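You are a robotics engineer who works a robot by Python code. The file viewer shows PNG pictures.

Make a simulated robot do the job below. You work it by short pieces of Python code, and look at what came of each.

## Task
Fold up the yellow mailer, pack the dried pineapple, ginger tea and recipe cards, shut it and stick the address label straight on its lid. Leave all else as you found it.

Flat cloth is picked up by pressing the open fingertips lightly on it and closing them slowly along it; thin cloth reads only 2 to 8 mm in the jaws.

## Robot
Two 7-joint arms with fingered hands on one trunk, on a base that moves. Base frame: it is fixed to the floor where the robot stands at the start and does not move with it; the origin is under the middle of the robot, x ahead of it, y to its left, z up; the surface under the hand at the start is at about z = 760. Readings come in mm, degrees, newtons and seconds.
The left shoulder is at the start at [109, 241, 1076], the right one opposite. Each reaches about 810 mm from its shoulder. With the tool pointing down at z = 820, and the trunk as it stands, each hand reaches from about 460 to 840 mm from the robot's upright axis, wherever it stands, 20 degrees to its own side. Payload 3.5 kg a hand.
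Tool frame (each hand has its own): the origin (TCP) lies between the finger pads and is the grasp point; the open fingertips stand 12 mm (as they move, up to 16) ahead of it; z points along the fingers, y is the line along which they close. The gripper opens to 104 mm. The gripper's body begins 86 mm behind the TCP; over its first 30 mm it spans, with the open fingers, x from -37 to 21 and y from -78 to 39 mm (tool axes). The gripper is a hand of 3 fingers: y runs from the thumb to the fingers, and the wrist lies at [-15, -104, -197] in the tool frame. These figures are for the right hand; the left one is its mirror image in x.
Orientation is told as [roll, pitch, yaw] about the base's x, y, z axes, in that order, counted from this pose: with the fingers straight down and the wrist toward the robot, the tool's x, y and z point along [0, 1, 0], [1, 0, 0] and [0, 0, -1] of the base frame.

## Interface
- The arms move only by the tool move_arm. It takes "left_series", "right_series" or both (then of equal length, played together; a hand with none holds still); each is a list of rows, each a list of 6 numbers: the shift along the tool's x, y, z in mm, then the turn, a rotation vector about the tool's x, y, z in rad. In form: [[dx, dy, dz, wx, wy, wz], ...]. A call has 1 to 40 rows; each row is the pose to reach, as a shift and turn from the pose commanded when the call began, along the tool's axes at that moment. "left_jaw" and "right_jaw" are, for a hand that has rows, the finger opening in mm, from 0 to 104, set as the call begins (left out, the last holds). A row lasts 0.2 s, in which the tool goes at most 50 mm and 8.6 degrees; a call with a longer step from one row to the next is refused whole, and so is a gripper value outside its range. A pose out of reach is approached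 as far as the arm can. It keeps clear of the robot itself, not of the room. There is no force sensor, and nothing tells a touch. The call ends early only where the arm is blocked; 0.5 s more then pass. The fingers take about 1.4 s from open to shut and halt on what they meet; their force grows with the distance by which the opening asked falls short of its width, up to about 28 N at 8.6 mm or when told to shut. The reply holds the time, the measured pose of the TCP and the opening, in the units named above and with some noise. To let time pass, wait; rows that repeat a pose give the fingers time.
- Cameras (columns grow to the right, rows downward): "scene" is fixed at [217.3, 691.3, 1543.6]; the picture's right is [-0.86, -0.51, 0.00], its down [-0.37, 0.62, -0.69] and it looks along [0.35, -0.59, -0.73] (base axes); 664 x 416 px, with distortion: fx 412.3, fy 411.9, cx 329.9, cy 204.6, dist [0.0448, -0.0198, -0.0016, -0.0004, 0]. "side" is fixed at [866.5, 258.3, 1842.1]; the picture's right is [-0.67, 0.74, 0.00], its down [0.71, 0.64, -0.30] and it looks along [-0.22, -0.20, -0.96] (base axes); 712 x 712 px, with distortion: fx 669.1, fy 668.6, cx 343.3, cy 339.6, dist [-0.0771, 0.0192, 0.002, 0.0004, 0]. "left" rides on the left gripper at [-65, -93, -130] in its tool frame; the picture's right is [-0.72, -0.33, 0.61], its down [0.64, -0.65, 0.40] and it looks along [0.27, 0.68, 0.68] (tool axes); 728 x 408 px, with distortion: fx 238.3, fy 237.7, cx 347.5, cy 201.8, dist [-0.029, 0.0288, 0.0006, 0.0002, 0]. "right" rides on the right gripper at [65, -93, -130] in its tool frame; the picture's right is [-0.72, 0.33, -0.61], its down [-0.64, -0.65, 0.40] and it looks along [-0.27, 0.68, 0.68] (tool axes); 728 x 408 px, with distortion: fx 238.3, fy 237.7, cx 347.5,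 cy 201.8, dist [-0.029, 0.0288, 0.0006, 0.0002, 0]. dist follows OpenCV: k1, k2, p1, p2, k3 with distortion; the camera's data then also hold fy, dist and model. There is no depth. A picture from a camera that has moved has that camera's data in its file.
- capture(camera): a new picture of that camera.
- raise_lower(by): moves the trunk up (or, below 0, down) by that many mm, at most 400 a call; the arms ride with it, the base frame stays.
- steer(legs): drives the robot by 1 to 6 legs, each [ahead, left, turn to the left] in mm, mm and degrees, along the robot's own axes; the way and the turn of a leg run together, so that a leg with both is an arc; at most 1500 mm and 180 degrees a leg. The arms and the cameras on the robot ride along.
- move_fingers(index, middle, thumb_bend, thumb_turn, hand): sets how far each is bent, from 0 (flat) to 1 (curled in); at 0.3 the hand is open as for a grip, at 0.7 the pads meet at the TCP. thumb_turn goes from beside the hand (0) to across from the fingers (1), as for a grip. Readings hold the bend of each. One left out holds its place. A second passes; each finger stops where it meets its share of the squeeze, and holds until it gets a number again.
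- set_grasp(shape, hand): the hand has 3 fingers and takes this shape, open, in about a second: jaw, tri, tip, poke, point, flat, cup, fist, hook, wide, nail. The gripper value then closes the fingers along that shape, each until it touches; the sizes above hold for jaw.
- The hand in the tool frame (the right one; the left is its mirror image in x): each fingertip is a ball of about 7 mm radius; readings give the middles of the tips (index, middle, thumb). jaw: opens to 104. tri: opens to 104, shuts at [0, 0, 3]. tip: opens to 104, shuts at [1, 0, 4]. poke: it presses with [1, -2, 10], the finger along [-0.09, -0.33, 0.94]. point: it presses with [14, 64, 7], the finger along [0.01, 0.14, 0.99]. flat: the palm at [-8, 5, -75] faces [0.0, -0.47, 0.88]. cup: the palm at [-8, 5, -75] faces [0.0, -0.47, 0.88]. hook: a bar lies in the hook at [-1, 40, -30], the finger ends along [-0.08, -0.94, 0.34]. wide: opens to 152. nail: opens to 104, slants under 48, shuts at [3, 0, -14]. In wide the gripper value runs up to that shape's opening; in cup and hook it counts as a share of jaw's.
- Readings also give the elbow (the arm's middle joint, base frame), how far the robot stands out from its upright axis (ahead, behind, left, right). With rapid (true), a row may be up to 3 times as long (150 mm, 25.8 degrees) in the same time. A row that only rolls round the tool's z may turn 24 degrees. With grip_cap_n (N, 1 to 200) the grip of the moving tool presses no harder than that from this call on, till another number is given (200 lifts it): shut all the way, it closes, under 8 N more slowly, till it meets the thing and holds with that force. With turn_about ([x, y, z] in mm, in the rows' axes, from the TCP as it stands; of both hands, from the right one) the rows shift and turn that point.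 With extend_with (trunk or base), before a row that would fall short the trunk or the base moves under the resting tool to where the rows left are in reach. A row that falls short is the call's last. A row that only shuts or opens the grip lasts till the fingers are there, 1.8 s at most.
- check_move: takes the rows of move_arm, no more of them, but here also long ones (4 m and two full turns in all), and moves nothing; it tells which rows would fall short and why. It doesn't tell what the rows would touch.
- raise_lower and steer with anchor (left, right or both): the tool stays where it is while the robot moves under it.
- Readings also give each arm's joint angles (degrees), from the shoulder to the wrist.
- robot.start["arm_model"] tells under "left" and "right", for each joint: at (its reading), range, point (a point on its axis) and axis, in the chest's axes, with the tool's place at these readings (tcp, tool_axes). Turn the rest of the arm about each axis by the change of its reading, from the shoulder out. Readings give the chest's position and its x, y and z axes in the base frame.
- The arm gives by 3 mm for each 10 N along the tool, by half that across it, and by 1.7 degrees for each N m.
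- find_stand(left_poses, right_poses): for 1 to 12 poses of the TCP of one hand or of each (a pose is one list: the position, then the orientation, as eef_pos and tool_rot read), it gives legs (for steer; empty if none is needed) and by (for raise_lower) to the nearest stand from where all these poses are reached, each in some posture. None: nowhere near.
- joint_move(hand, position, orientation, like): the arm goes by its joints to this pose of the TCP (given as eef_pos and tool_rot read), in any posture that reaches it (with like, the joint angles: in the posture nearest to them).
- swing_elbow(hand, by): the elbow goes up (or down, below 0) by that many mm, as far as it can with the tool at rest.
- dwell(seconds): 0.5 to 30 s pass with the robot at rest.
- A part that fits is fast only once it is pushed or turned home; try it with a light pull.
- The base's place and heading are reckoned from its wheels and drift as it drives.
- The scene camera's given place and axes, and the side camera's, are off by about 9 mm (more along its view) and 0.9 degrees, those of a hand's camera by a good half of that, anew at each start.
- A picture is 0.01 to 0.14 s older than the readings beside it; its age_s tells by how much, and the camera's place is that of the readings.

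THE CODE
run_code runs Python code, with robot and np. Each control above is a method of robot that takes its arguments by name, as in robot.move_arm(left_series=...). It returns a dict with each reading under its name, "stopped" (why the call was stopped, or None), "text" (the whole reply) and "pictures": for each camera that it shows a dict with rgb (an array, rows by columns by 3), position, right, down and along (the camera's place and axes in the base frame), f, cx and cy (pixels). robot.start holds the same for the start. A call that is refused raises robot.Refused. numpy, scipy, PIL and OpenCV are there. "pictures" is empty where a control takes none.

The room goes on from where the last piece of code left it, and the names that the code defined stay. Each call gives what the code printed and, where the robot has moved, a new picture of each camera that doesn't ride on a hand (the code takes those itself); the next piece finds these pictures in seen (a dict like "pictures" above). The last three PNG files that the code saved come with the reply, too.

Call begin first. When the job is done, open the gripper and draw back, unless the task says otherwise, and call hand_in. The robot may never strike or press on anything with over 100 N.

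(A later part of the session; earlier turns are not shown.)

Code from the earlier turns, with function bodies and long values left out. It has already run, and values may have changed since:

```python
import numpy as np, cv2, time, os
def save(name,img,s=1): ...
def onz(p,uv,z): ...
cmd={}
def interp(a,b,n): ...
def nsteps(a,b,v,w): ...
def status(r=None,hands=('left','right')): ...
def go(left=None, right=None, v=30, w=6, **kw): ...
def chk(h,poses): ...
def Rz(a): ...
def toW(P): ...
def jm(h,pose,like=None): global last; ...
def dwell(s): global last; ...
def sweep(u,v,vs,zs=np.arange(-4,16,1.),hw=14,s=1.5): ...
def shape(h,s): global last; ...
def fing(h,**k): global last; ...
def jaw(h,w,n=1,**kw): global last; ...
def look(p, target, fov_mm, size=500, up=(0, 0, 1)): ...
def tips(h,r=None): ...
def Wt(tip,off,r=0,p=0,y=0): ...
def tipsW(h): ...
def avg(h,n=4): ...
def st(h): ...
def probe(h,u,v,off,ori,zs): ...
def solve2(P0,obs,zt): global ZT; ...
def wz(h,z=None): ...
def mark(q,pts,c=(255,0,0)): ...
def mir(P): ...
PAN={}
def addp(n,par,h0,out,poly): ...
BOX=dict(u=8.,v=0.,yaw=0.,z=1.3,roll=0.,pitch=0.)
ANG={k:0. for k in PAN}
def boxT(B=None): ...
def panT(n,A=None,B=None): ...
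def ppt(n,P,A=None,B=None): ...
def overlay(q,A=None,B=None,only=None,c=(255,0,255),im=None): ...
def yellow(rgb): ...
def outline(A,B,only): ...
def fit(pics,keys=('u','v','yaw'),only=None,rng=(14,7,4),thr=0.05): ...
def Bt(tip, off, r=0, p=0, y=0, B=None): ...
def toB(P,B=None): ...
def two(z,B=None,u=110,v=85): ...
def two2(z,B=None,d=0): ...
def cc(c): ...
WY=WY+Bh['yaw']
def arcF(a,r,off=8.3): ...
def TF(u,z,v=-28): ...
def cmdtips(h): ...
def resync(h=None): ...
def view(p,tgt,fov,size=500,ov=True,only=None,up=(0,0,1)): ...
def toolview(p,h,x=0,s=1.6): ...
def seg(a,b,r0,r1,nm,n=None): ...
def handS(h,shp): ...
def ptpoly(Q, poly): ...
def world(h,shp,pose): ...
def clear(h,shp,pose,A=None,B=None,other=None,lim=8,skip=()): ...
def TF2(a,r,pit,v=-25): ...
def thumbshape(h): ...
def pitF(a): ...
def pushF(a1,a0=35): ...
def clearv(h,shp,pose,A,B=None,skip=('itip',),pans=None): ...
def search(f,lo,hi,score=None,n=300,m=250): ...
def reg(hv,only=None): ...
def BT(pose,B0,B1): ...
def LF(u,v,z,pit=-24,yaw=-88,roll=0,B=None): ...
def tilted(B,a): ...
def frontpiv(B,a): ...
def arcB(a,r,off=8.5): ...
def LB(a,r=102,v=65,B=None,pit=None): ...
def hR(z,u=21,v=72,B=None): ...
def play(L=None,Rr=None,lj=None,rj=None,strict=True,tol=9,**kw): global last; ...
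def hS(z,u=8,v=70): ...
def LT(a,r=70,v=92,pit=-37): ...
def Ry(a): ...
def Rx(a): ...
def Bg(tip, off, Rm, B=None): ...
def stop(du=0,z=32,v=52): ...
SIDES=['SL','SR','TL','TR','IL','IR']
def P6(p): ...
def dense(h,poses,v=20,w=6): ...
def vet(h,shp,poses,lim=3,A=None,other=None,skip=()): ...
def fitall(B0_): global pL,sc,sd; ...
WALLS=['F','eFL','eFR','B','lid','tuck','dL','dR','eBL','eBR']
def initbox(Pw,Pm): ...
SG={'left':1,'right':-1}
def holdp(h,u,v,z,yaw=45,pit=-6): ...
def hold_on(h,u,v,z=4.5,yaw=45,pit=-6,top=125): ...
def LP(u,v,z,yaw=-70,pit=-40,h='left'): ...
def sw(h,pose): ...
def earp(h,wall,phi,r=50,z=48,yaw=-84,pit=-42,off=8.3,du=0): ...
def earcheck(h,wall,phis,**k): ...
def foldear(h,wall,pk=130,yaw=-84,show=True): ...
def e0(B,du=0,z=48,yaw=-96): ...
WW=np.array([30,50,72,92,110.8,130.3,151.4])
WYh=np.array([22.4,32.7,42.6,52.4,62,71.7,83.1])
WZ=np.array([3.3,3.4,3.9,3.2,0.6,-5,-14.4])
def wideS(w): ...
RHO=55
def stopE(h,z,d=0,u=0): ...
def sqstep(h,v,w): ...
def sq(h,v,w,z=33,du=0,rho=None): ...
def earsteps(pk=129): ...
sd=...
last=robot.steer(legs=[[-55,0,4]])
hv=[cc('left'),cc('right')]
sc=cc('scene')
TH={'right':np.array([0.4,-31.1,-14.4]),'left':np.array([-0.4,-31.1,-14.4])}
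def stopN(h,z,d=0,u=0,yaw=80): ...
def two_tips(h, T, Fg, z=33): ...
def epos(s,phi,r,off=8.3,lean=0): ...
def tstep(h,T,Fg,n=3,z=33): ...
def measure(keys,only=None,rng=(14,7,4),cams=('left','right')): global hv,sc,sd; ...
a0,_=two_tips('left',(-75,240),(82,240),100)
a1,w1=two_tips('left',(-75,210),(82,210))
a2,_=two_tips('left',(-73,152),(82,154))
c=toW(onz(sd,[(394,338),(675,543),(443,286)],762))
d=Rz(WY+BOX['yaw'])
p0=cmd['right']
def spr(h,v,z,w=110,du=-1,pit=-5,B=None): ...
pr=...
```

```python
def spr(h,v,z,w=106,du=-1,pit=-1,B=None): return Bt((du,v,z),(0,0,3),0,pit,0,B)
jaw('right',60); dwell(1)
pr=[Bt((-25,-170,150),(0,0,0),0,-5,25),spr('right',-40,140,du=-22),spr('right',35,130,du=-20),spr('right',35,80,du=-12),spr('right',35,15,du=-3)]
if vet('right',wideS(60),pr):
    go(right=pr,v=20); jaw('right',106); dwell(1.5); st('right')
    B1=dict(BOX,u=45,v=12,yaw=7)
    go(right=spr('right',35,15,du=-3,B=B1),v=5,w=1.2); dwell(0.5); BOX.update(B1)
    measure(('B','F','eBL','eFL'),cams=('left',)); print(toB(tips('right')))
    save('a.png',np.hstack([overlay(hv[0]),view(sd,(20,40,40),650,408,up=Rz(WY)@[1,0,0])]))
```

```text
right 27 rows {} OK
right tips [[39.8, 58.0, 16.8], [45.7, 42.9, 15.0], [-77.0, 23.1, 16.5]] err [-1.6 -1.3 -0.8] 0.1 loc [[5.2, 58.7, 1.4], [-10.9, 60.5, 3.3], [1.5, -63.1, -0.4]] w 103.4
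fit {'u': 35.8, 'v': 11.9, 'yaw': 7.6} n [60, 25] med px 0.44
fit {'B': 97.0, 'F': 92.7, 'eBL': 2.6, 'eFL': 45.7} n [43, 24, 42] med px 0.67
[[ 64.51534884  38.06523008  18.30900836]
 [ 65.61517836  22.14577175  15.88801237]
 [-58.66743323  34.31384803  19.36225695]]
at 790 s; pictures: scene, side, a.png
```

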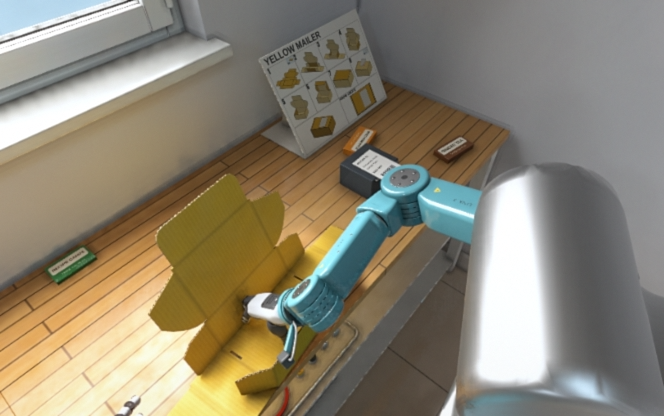

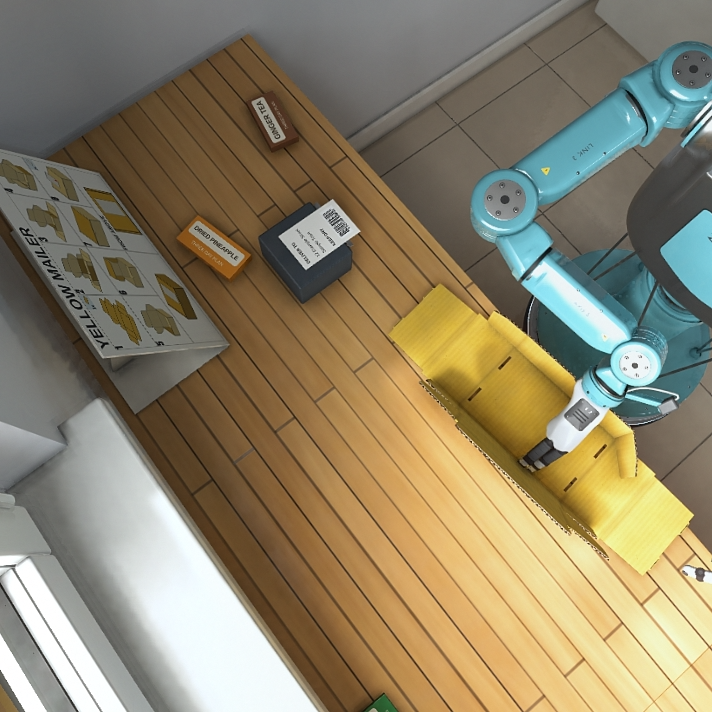

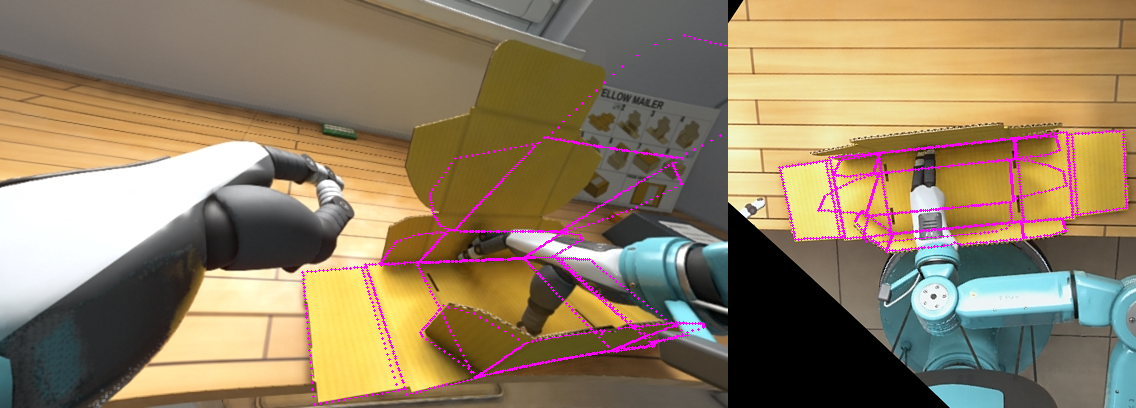

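```python
ANG.update(B=72); fit([sd,sc]+hv,keys=('B','F','lid'),only=WALLS,rng=(20,10,4))
jaw('right',96); dwell(1); go(right=spr('right',38,15,du=-2.5),v=3); go(right=spr('right',38,4.5,du=-2.5),v=3); dwell(0.5); st('right')
ANG.update(B=82); measure(('B','F','eBL','eFL'),cams=('left',),rng=(20,10,4)); print(toB(tips('right')))
save('a.png',np.hstack([overlay(hv[0]),view(sd,(20,40,40),450,408,up=Rz(WY)@[1,0,0])]))
```

```text
fit {'B': 72.5, 'F': 92.6, 'lid': -1.5} n [138, 137, 154] med px 0.67
right tips [[80.9, 62.7, 10.1], [83.6, 45.9, 10.5], [-28.9, 40.9, 8.6]] err [0.  0.1 4.9] 0.6 loc [[6.4, 53.9, 3.8], [-10.6, 54.4, 3.4], [-1.1, -57.8, 2.2]] w 95.2
fit {'u': 36.4, 'v': 11.8, 'yaw': 7.6} n [92, 31] med px 0.53
fit {'B': 84.3, 'F': 88.9, 'eBL': 5.9, 'eFL': 43.8} n [86, 143, 118] med px 0.81
[[ 50.80613133  44.60000954  10.10645789]
 [ 51.24133106  27.59855764  10.52026276]
 [-60.91801529  37.45114464   8.58698703]]
at 795 s; pictures: scene, side, a.png
```

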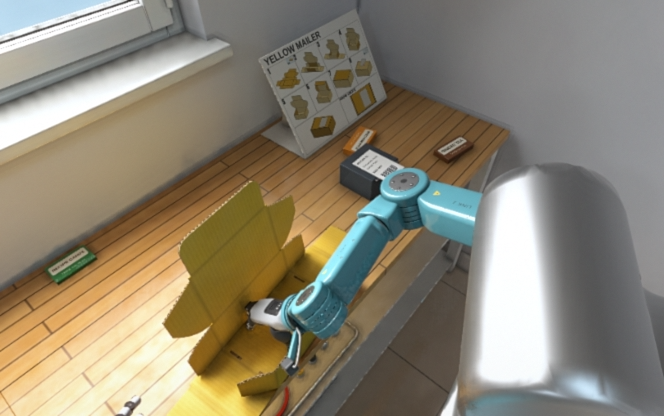

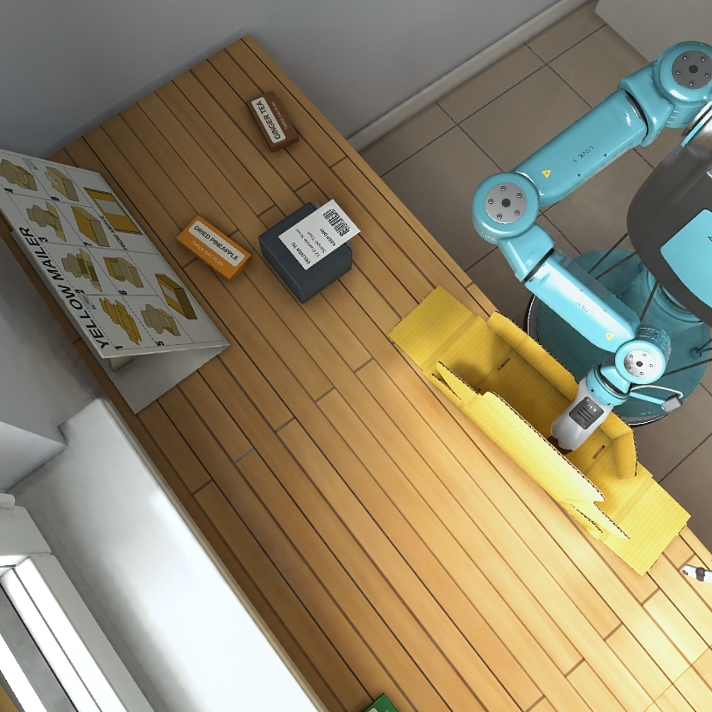

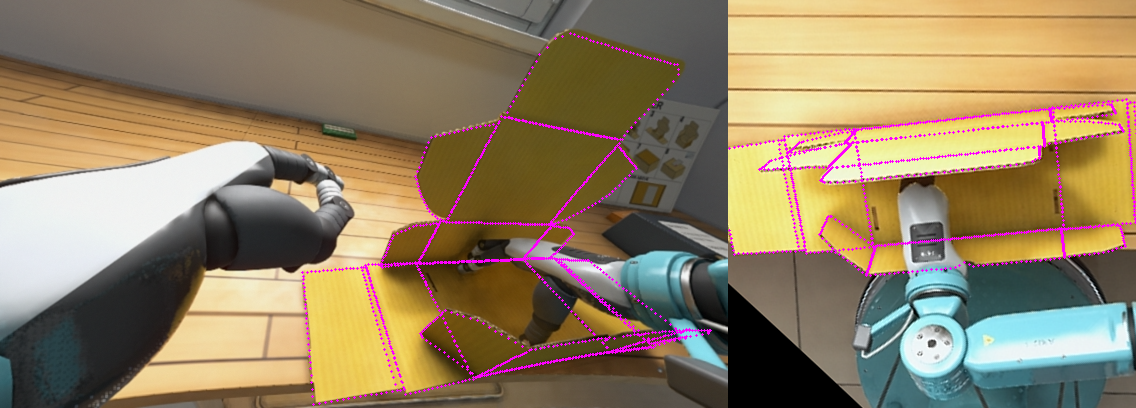

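```python
HS=wideS(96)
def foldear(h,wall,p0,pk,yaw=-84,r=48):
    n='e'+wall+('L' if h=='left' else 'R'); o='right' if h=='left' else 'left'
    arc=[earp(h,wall,p_,r=r,z=45,yaw=yaw) for p_ in np.linspace(p0,pk,int((pk-p0)/9)+2)]
    A=dict(ANG); A[n]=pk; print(clear(h,'point',arc[-1],A,other=(HS,cmd[o]),lim=5),clear(o,HS,cmd[o],A,lim=3,skip=('itip','mtip','ttip')))
    go(**{h:arc},v=7); dwell(0.5); st(o)
    ANG[n]=pk-3; i1=cc(h); sd=cc('side'); fit([sd],only=SIDES); fit([sd,i1],keys=(n,),only=[n],rng=(14,7,4),thr=0.03); tg=toW(ppt(n,[PAN[n]['poly'].mean(0)])[0])
    b=view(sd,tg,260,400,up=Rz(WY)@[1,0,0])
    go(**{h:[earp(h,wall,p_,r=r,z=45,yaw=yaw) for p_ in (pk-10,pk-20,pk-30)]+[earp(h,wall,80,r=r,off=45,z=75,yaw=yaw)]},v=10); dwell(0.5)
    ANG[n]=pk-24; i2=cc(h); sd=cc('side'); fit([sd],only=SIDES)
    save('a.png',np.hstack([b,view(sd,tg,260,400,up=Rz(WY)@[1,0,0]),view(i2,tg,220,400)]))
path=[LP(-20,240,90,-84,-40),earp('left','F',35,r=48,off=40,z=50),earp('left','F',35,r=48,z=45)]
print([sw('left',q_) for q_ in path])
if vet('left','point',path,other=(HS,cmd['right'])):
    go(left=path,v=18); foldear('left','F',35,116)
```

```text
[474, 426, 444]
left 23 rows {} OK
{'eFL:itip': 0.4} {}
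NOTE: left hand out of reach, approached as far as the arm can: row 5 (row 5: joint 1, 2 at its end (1 is at the shoulder); short by 7.0 mm and 0.0 degrees) {'left hand out of reach, approached as far as the arm can': 'row 5 (row 5: joint 1, 2 at its end (1 is at the shoulder); short by 7.0 mm and 0.0 degrees)'}
OFF left 45.5 0.3 cmd diff 45.0
Traceback (most recent call last):
  File "code92", line 16, in <module>
    go(left=path,v=18); foldear('left','F',35,116)
                        ~~~~~~~^^^^^^^^^^^^^^^^^^^
  File "code92", line 7, in foldear
    go(**{h:arc},v=7); dwell(0.5); st(o)
    ~~^^^^^^^^^^^^^^^
  File "code3", line 57, in go
    return play(L or None,Rr or None,**kw)
  File "code50", line 26, in play
    if strict: raise Stop(last['stopped'] or 'fell short')
               ^^^^^^^^^^^^^^^^^^^^^^^^^^^^^^^^^^^^^^^^^^^
Stop: fell short
at 803 s; pictures: scene, side
```

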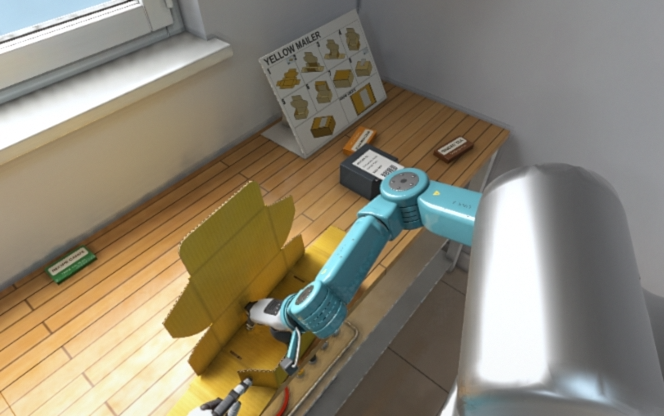

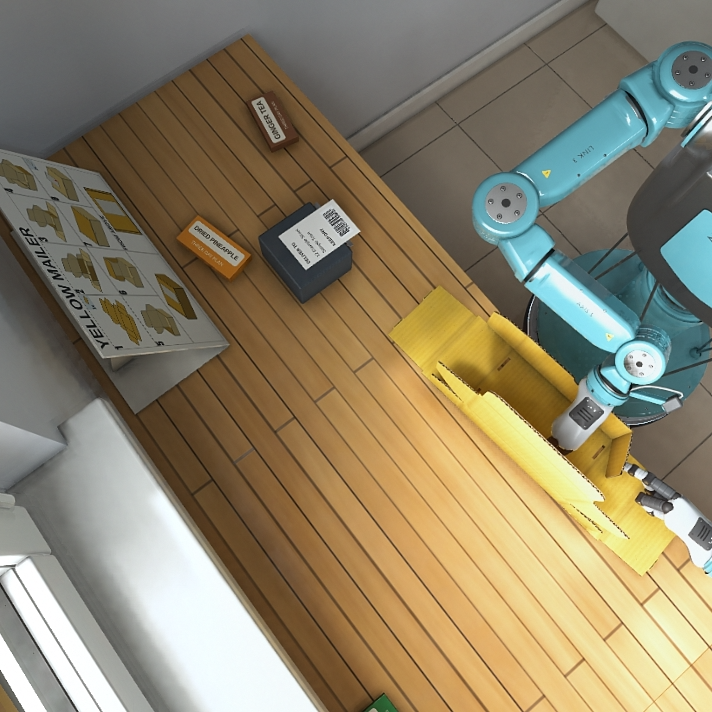

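```python
status(); print(last['left_elbow'],toW(last['left_elbow']))
last=robot.swing_elbow(hand='left',by=120); print(last['stopped'],last['left_elbow']); dwell(0.5); resync('left'); status(); print(toB(tips('left')))
print(chk('left',[earp('left','F',p_,r=48,z=45) for p_ in np.linspace(60,116,8)])[:200])
```

```text
left [495.0, 579.2, 765.2] [-0.1, -41.7, -87.3] w 96.0 err [-0.  -0.1  0.3] 0.0 q [-66.3, 146.7, 16.5, 89.2, 58.1, 64.1, 19.2]
right [507.6, 432.5, 772.7] [0.2, -1.2, -3.5] w 90.6 err [0.  2.5 4.8] 0.0 q [86.6, 17.0, -93.0, 109.3, 33.2, -90.0, 93.5]
t 803.2 stopped None
[388.4, 847.4, 1093.5] [-168.04871088  436.25824588  333.5       ]
None [388.4, 847.4, 1093.5]
left [494.9, 579.2, 765.1] [-0.2, -41.7, -87.3] w 0.1 err [ 0.4 -0.3 -0.2] 0.0 q [-66.3, 146.7, 16.5, 89.2, 58.1, 64.0, 19.2]
right [507.6, 432.3, 772.8] [0.1, -1.3, -3.4] w 90.2 err [0.  2.3 4.9] 0.2 q [86.6, 17.0, -93.1, 109.4, 33.1, -90.0, 93.5]
t 804.5 stopped None
[[-33.56290714 137.71625352  46.60563879]
 [-19.52946628 229.66581754  42.81087721]
 [-41.29362021 179.52969026  46.08354372]]
left hand would fall short: row 2, 3, 4, 5, 6, 7, 8 (row 2: joint 1, 2 at its end (1 is at the shoulder); short by 8.0 mm and 0.0 degrees; another posture of the arm reaches the last pose; with extend
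at 805 s; pictures: scene, side
```

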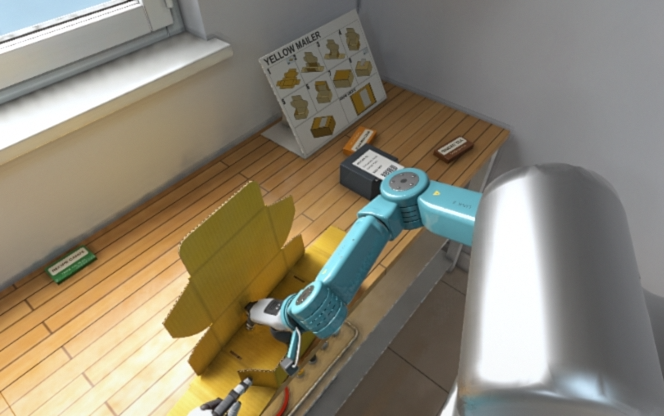

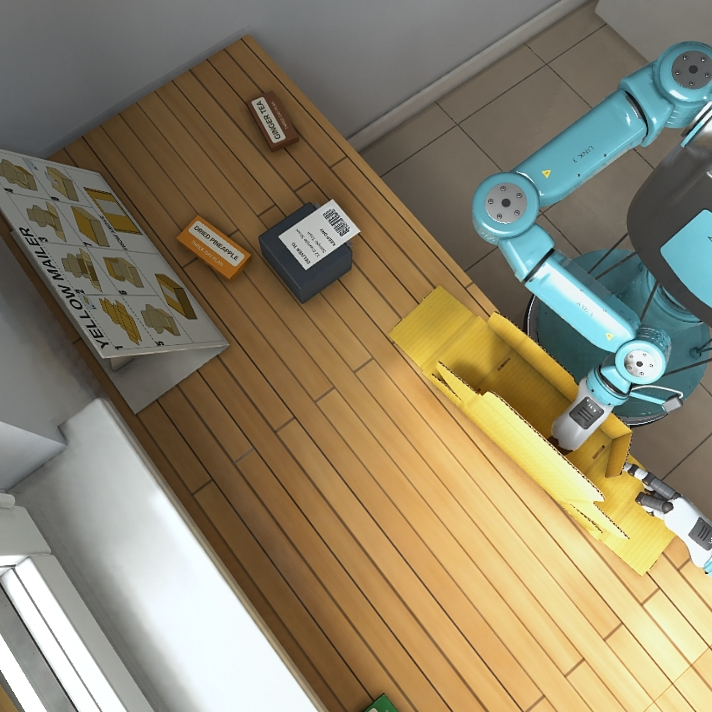

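```python
LIKE=[62,48,-22,100,80,-82,-15]
path=[LP(-40,220,80,-84,-42),LP(-30,400,200,-70,-25)]
if vet('left','point',path):
    go(left=path,v=25); status()
    jm('left',Bt((20,450,230),(0,0,0),0,-10,-45),like=LIKE); dwell(0.5); resync('left'); status()
```

```text
left 17 rows {'eFL:itip': (-2.0, 0)} OK
at 805 s; pictures: scene, side
```

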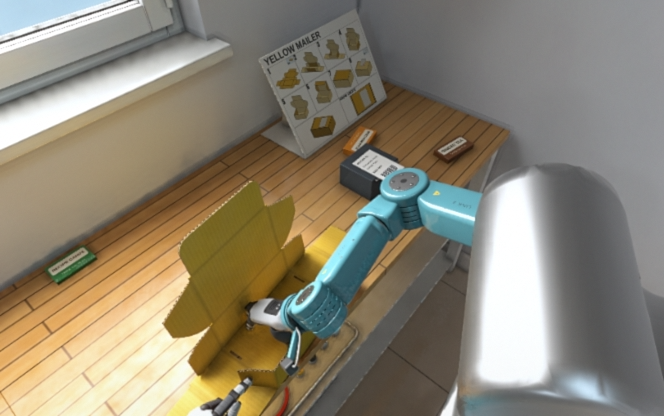

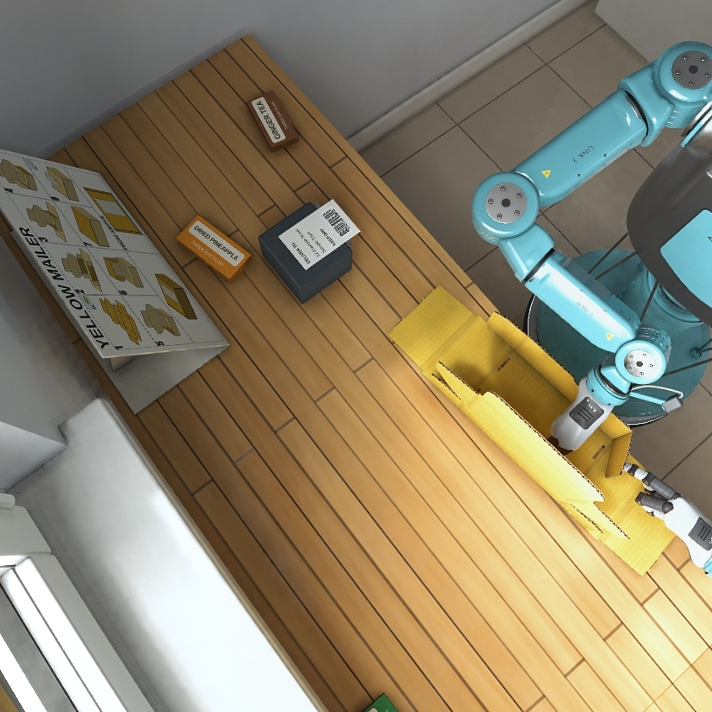

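```python
go(left=path,v=25)
jm('left',Bt((20,450,230),(0,0,0),0,-10,-45),like=LIKE); dwell(0.5); resync('left'); status(hands=('left',))
ANG['eFL']=48
path=[LP(-10,280,110,-80,-35),earp('left','F',42,r=48,off=40,z=50),earp('left','F',42,r=48,off=11,z=45)]
if vet('left','point',path+[earp('left','F',116,r=48,z=45)],other=(HS,cmd['right']),skip=('itip','i2')):
    go(left=path,v=22); foldear('left','F',42,116); status(hands=('left',))
```

```text
left [554.0, 839.1, 990.4] [0.1, -9.8, -48.4] w 95.9 err [-0.9 -0.8  0.1] 0.0 q [56.4, 66.0, -6.8, 93.6, 96.6, -87.1, -28.6]
t 812.0 stopped None
left 24 rows {'eFL:i1': (-7.0, 22), 'eFL:ttip': (-9.0, 23), 'eFL:t2': (-6.7, 23)} OK
at 813 s; pictures: scene, side
```

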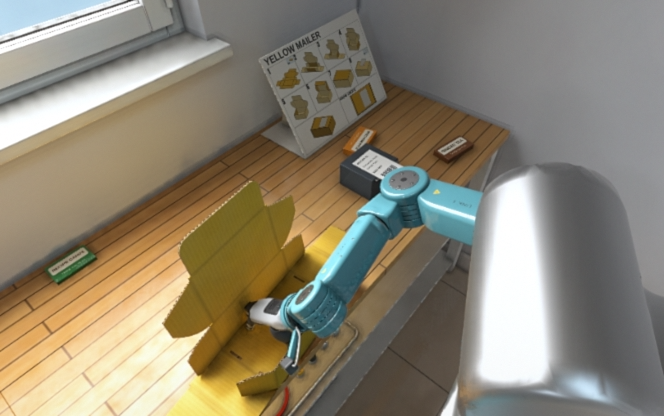

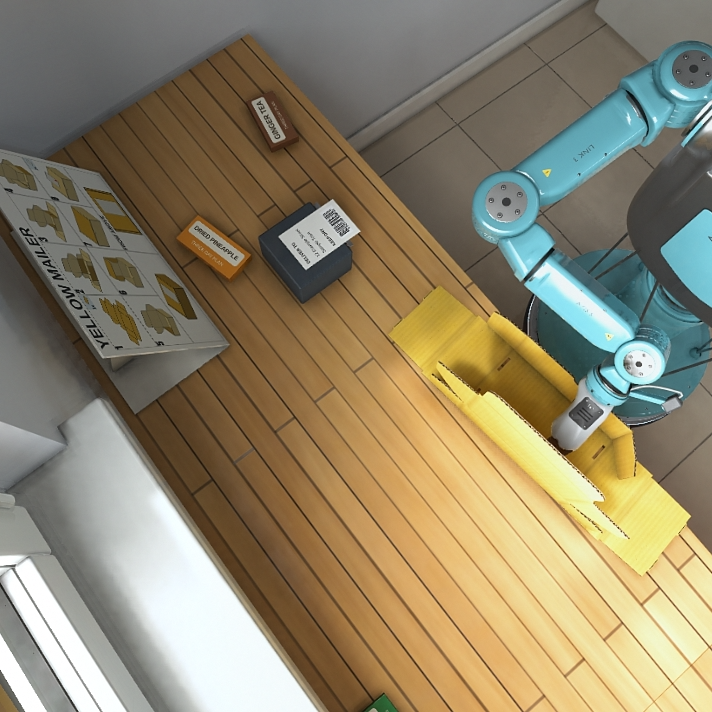

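```python
def vet(h,shp,poses,lim=3,A=None,other=None,skip=(),ign=()):
    L=dense(h,poses); worst={}
    for i,q_ in enumerate(L):
        for k,d in clear(h,shp,q_,A,other=other,lim=lim,skip=skip).items():
            if k.split(':')[0] not in ign and d<worst.get(k,(1e9,))[0]: worst[k]=(d,i)
    L2=L if len(L)<=40 else [L[int(round(i))] for i in np.linspace(0,len(L)-1,40)]
    c=chk(h,L2); ok=c.startswith('every'); print(h,len(L),'rows',worst,'OK' if ok else c.split('\n')[0][:260]); return ok and all(d>-1.5 for d,i in worst.values())
go(left=path,v=22); foldear('left','F',42,116); status(hands=('left',))
```

```text
{'eFL:itip': 0.4} {}
right tips [[81.1, 65.4, 11.5], [84.6, 48.4, 10.7], [-23.6, 47.0, 10.4]] err [0.5 3.  6. ] 0.4 loc [[6.4, 53.9, 3.8], [-10.9, 55.1, 4.6], [2.0, -52.3, 2.1]] w 89.0
fit {'u': 37.0, 'v': 10.4, 'yaw': 7.4} n [72] med px 0.29
fit {'eFL': 104.5} n [9, 6] med px 0.93
fit {'u': 36.7, 'v': 10.9, 'yaw': 7.4} n [78] med px 0.29
left [499.5, 598.2, 794.9] [0.3, -42.3, -87.6] w 0.0 err [ 0.1 -1.1  1.4] 0.4 q [29.5, 30.5, -7.7, 90.8, 108.6, -79.0, -75.6]
t 825.4 stopped None
at 825 s; pictures: scene, side, a.png
```

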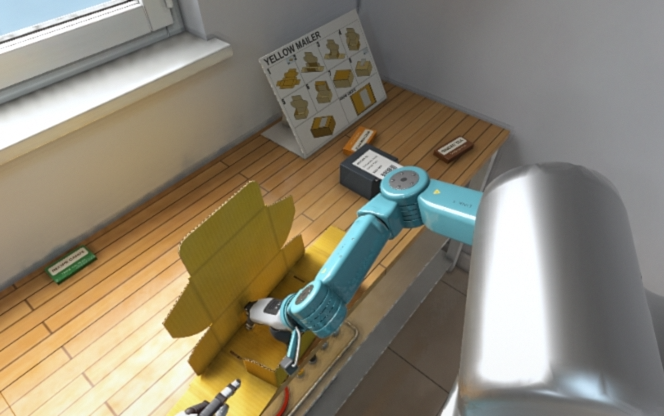

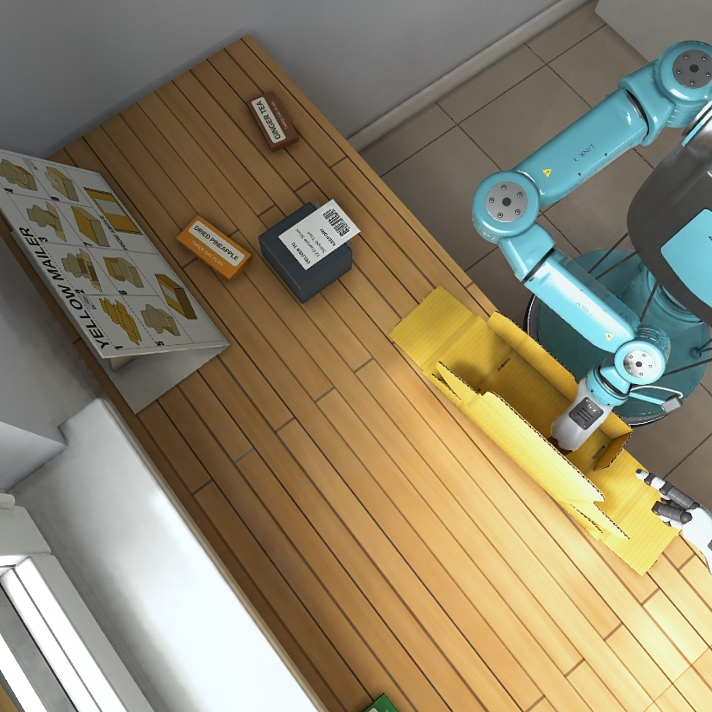

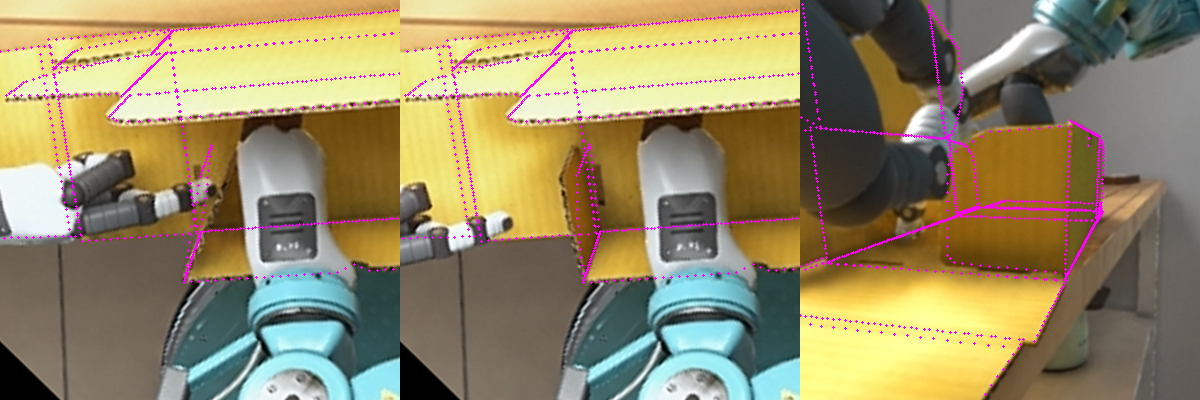

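```python
import inspect
print(BOX, ANG)
status()
```

```text
{'u': 36.74741927425479, 'v': 10.946845993343143, 'yaw': 7.417390674632536, 'z': 1.3, 'roll': 0.0, 'pitch': 0.0} {'base': 0.0, 'F': 88.92613502148048, 'B': 84.34969037042569, 'lid': -1.4862343964838325, 'tuck': 0, 'eFL': 92, 'eBL': 5.887807303255392, 'dL': 0.0, 'SL': 0.0, 'TL': 0.0, 'IL': 0.0, 'eFR': -0.7162967400496411, 'eBR': 1.557684720796774, 'dR': 0.0, 'SR': 0.0, 'TR': 0.0, 'IR': 0.0}
left [499.5, 598.2, 794.9] [0.3, -42.3, -87.6] w 0.0 err [ 0.1 -1.1  1.4] 0.4 q [29.5, 30.5, -7.7, 90.8, 108.6, -79.0, -75.6]
right [509.2, 430.2, 774.1] [0.3, -1.1, -3.4] w 89.4 err [1.6 0.2 6.2] 0.2 q [87.1, 17.0, -93.7, 109.1, 33.5, -89.2, 93.8]
t 825.4 stopped None
at 825 s; pictures: none, as the robot has not moved
```

```python
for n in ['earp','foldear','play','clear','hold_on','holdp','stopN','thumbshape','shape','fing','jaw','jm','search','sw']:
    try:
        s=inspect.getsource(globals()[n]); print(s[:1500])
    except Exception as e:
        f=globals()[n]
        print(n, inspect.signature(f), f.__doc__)
for k,v in PAN.items(): print(k, v['par'], np.round(v['poly'][:,:2],1).tolist(), v.get('ax'), v.get('h0'))
sd=cc('side'); sc=cc('scene'); i1=cc('left'); i2=cc('right')
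tg=toW(ppt('base',[[0,0,0]])[0]) if False else np.array([BOX['u'],BOX['v'],30])
save('a.png',np.hstack([view(sd,tg,700,700,up=Rz(WY)@[1,0,0]),view(sc,tg,700,700)]))
save('b.png',np.vstack([i1['rgb'],i2['rgb']]))
```

```text
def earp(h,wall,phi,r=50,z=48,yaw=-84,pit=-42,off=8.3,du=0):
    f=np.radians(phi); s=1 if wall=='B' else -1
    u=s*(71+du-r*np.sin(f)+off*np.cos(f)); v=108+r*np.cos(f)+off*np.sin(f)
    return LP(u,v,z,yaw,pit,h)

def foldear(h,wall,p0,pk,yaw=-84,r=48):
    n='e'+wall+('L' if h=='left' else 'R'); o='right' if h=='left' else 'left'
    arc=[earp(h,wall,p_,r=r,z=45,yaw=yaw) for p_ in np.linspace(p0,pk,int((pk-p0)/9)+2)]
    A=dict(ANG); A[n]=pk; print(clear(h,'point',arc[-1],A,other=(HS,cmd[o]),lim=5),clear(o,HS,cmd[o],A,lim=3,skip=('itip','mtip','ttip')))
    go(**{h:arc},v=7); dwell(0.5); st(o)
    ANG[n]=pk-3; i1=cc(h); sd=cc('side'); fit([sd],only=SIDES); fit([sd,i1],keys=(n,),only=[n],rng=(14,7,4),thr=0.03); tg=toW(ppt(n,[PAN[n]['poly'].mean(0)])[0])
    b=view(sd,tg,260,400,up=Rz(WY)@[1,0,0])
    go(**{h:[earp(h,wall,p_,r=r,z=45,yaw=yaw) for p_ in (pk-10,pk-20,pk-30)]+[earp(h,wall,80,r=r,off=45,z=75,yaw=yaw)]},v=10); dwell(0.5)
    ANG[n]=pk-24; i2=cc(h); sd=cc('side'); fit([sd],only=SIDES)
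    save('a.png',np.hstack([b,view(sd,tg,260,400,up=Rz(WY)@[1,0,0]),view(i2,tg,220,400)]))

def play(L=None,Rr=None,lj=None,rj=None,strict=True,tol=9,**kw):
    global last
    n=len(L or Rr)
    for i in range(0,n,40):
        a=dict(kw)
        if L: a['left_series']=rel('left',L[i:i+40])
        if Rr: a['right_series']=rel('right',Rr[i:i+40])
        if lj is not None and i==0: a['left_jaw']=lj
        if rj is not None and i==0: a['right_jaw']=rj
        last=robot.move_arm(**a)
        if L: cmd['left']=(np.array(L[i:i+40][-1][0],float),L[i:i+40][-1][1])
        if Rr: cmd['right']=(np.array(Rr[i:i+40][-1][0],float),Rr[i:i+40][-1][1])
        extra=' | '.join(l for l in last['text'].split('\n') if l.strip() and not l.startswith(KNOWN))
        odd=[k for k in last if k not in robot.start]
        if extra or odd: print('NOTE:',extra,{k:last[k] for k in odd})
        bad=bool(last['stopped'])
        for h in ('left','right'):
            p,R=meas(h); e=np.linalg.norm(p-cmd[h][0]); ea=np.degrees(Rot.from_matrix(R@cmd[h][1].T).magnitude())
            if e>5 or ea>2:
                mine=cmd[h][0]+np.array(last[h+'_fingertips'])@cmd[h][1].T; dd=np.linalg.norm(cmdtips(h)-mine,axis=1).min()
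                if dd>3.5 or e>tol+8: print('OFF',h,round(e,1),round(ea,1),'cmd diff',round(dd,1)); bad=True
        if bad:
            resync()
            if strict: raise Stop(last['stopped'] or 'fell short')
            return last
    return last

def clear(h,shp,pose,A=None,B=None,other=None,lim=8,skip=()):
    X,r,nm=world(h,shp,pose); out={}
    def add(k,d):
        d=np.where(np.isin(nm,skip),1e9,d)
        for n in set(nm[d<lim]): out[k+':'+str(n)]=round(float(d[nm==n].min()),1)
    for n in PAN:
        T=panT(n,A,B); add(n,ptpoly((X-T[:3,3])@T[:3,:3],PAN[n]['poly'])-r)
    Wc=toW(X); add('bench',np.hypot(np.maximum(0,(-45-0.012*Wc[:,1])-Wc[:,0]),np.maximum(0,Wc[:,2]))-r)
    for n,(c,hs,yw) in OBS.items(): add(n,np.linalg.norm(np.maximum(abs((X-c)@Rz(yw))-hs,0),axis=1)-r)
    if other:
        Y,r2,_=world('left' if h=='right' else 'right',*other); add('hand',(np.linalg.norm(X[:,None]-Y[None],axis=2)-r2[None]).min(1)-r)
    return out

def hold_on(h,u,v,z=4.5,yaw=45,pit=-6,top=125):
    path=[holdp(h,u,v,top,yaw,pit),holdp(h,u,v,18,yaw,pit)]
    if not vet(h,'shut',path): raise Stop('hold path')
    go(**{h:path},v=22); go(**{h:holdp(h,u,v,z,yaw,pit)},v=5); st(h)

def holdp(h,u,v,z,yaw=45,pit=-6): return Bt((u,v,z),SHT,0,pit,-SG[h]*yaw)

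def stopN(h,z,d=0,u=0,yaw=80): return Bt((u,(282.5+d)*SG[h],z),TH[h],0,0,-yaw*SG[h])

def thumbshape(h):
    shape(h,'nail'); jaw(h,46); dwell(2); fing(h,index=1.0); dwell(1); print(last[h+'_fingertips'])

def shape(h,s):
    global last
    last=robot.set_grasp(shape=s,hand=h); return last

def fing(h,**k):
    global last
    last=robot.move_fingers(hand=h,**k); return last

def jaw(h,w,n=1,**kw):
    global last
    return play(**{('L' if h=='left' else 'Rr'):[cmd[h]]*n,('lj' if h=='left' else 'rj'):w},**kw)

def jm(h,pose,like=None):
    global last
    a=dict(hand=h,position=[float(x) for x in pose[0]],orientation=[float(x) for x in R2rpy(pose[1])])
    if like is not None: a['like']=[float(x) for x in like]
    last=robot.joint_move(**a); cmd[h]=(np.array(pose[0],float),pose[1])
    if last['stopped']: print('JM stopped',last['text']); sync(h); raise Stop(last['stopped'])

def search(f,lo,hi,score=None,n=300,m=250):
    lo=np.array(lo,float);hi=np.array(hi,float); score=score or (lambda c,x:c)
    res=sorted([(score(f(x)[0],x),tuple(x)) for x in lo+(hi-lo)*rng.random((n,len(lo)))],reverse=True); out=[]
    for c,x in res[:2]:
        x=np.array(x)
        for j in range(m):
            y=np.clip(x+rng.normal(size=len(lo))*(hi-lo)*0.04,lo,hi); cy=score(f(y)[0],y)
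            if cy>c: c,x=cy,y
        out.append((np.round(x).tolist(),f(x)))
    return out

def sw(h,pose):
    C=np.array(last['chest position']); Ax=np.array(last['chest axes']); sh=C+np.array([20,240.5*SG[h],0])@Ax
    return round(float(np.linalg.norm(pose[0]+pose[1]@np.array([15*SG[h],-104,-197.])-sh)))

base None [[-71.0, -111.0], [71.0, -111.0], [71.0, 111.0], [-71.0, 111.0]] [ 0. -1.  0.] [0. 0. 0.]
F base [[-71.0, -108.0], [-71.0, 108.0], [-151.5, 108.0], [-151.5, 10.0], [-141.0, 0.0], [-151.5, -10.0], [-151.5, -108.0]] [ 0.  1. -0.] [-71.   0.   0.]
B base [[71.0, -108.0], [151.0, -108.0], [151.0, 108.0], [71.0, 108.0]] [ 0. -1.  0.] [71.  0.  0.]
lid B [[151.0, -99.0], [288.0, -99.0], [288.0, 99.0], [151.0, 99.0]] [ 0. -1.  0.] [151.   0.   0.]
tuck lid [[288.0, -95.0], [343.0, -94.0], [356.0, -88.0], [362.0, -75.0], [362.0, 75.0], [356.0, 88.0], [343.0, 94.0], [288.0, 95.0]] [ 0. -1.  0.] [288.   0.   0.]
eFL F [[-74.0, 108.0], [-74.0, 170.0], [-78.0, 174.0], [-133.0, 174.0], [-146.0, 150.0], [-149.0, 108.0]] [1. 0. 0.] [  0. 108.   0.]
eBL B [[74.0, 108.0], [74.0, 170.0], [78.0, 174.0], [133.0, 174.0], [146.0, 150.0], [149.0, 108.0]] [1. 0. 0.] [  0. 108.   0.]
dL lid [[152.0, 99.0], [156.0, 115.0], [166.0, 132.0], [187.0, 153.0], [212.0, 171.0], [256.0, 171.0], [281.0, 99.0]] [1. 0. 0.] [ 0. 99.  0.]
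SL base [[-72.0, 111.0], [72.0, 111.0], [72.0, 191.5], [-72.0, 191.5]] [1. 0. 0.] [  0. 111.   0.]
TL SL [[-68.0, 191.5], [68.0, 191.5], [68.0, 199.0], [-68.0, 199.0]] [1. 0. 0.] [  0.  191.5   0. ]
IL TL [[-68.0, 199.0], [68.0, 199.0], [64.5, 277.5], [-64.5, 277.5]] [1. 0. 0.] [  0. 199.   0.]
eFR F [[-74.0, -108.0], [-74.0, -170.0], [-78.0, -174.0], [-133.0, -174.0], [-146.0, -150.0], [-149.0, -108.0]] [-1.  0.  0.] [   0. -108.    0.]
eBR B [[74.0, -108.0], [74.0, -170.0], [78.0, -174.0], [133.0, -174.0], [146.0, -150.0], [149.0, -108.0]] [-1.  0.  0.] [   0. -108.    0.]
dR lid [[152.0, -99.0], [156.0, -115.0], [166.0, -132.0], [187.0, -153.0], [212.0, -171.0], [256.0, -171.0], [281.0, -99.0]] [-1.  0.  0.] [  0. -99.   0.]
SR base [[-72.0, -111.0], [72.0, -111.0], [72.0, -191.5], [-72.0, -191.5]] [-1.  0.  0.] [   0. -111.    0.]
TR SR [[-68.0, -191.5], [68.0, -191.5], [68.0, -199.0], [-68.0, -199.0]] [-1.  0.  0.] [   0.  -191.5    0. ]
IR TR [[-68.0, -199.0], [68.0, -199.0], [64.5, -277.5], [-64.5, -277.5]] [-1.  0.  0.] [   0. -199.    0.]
at 828 s; pictures: a.png, b.png
```

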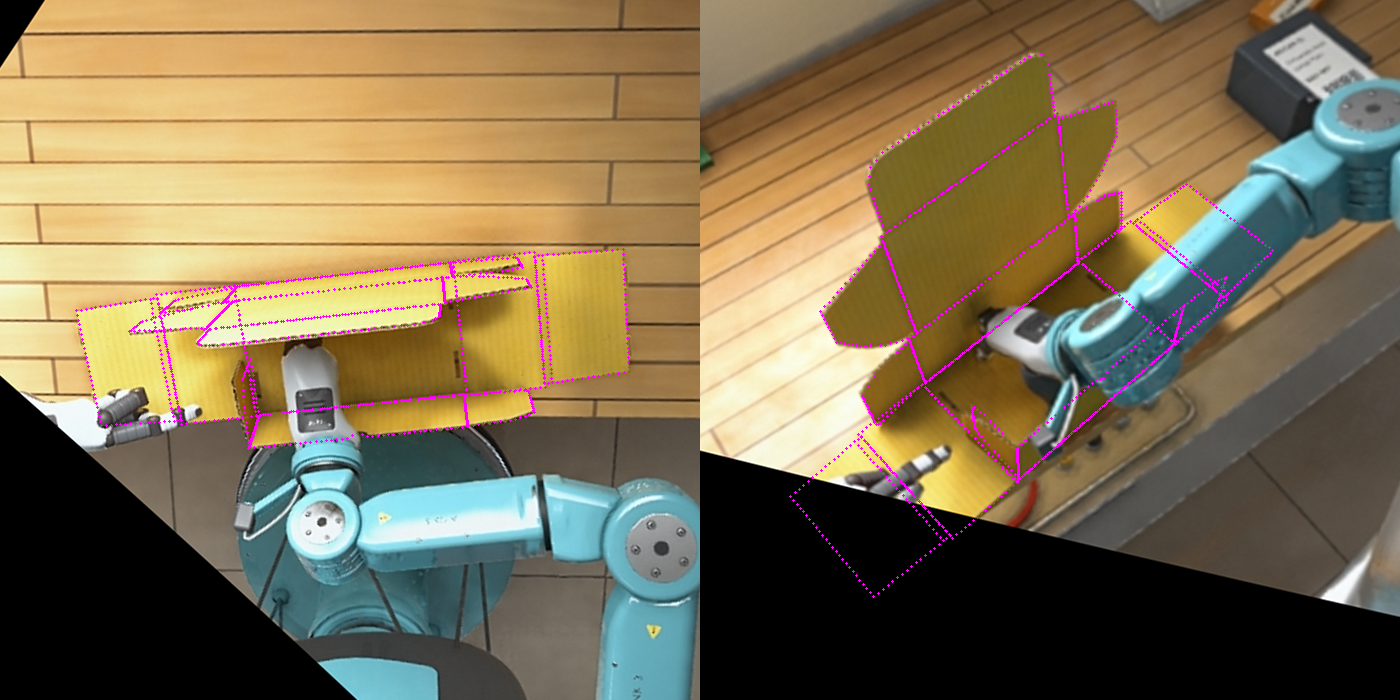

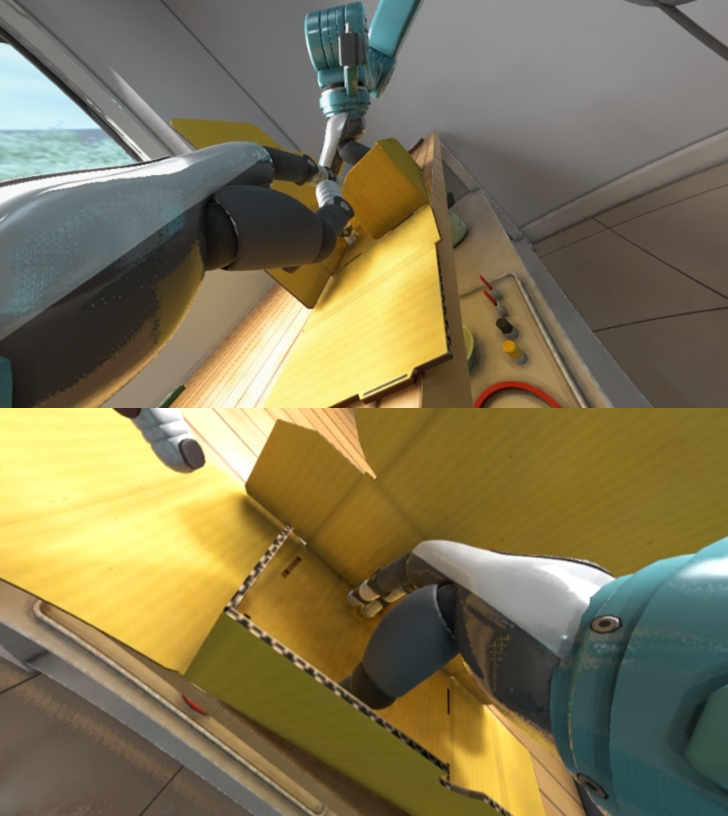

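```python
ANG['eFL']=81
go(left=[earp('left','F',72,r=48,z=45)],v=12)
foldear('left','F',72,123)
ANG['eFL']=88; i2=cc('right'); sd=cc('side'); fit([sd,i2],keys=('eFL',),only=['eFL'],rng=(10,6,3),thr=0.03)
save('b.png',np.hstack([view(i2,toW(ppt('base',[[-30,108,40]])[0]) if False else toW(ppt('base',[[-30,108,40]])[0]),260,500), view(sd,toW(ppt('base',[[-30,108,40]])[0]),260,500,up=Rz(WY)@[1,0,0])]))
```

```text
{'eFL:itip': 0.4} {}
right tips [[82.0, 62.9, 11.2], [85.6, 45.9, 10.3], [-22.3, 45.1, 11.1]] err [1.5 0.4 6. ] 0.3 loc [[6.4, 53.9, 3.8], [-10.9, 55.1, 4.6], [2.7, -51.9, 1.8]] w 88.9
fit {'u': 36.7, 'v': 10.7, 'yaw': 7.4} n [74] med px 0.31
fit {'eFL': 123.8} n [14, 9] med px 0.8
fit {'u': 36.7, 'v': 11.0, 'yaw': 7.4} n [79] med px 0.27
fit {'eFL': 95.1} n [17, 6] med px 0.33
at 839 s; pictures: scene, side, a.png, b.png
```

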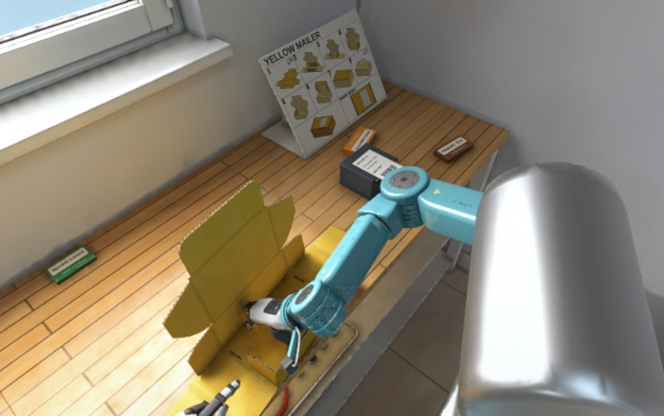

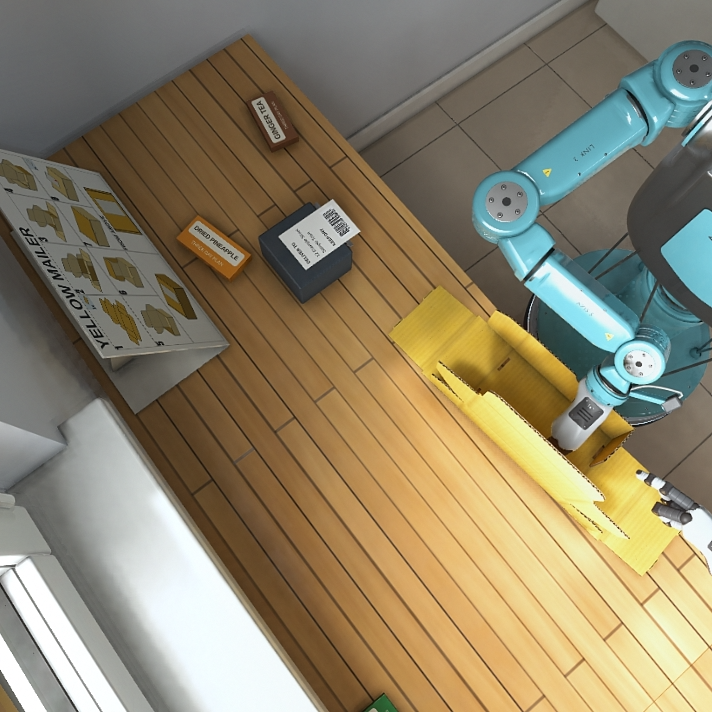

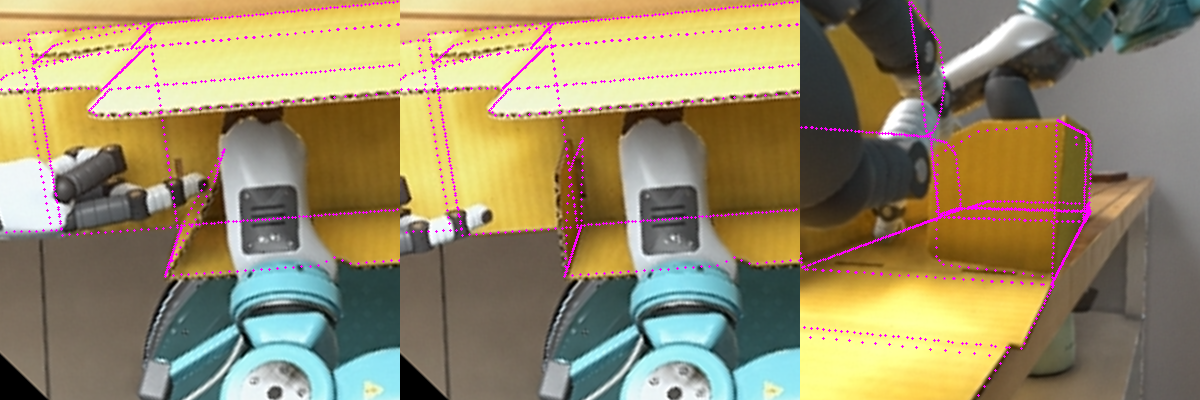

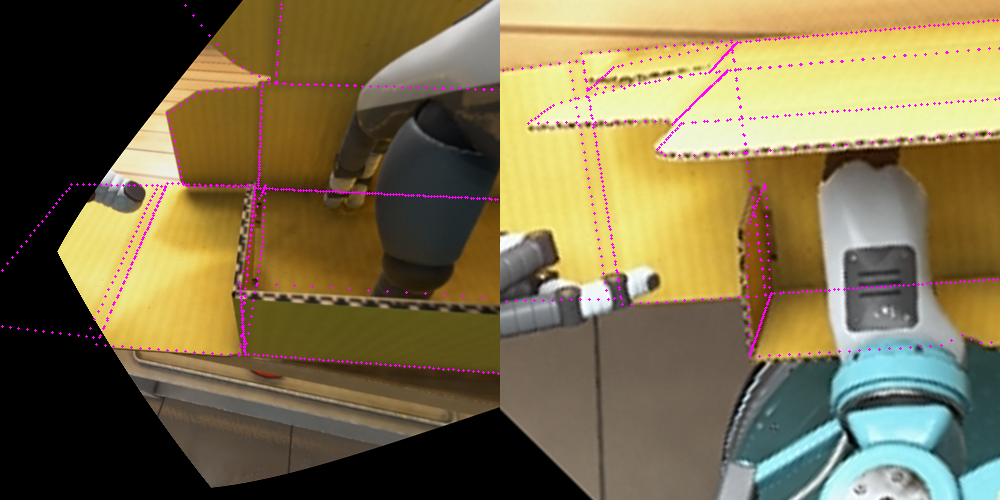

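```python
ANG['eFL']=88
path=[LP(0,225,105,-84,-35),LP(40,240,105,-84,-35),LP(102,225,55,-84,-42),LP(102,158,48,-84,-42)]
ok=vet('left','point',path,other=(HS,cmd['right']))
arc=[earp('left','B',p_,r=48,z=45) for p_ in np.linspace(0,123,14)]
for p_,q in zip(np.linspace(0,123,14),arc):
    A=dict(ANG);A['eBL']=p_
    print(round(p_),clear('left','point',q,A,other=(HS,cmd['right']),lim=5),sw('left',q))
print(ok)
```

```text
left 17 rows {} left hand would fall short: row 13, 14 (row 13: the arm is stretched; short by 8.0 mm and 1.0 degrees; another posture of the arm reaches the last pose; with extend_with the robot looks for a place from which the rows are in reach)
0 {'eBL:itip': -5.8, 'eBL:i2': -6.8} 556
9 {'eBL:itip': -4.2, 'eBL:i2': -4.3} 550
19 {'eBL:itip': -4.0, 'eBL:i2': -2.6} 543
28 {'eBL:itip': -3.7, 'eBL:i2': -0.8} 535
38 {'eBL:itip': -3.3, 'eBL:i2': 1.0} 528
47 {'eBL:itip': -2.8, 'eBL:i2': 2.8} 521
57 {'eBL:itip': -2.3, 'eBL:i2': 4.4} 515
66 {'eBL:itip': -1.7} 510
76 {'eBL:itip': -1.0} 505
85 {'eBL:itip': -0.3} 501
95 {'eBL:itip': 0.3} 499
104 {'eBL:itip': 1.0} 497
114 {'eBL:itip': 1.6} 497
123 {'eBL:itip': 2.2} 499
False
at 841 s; pictures: scene, side
```

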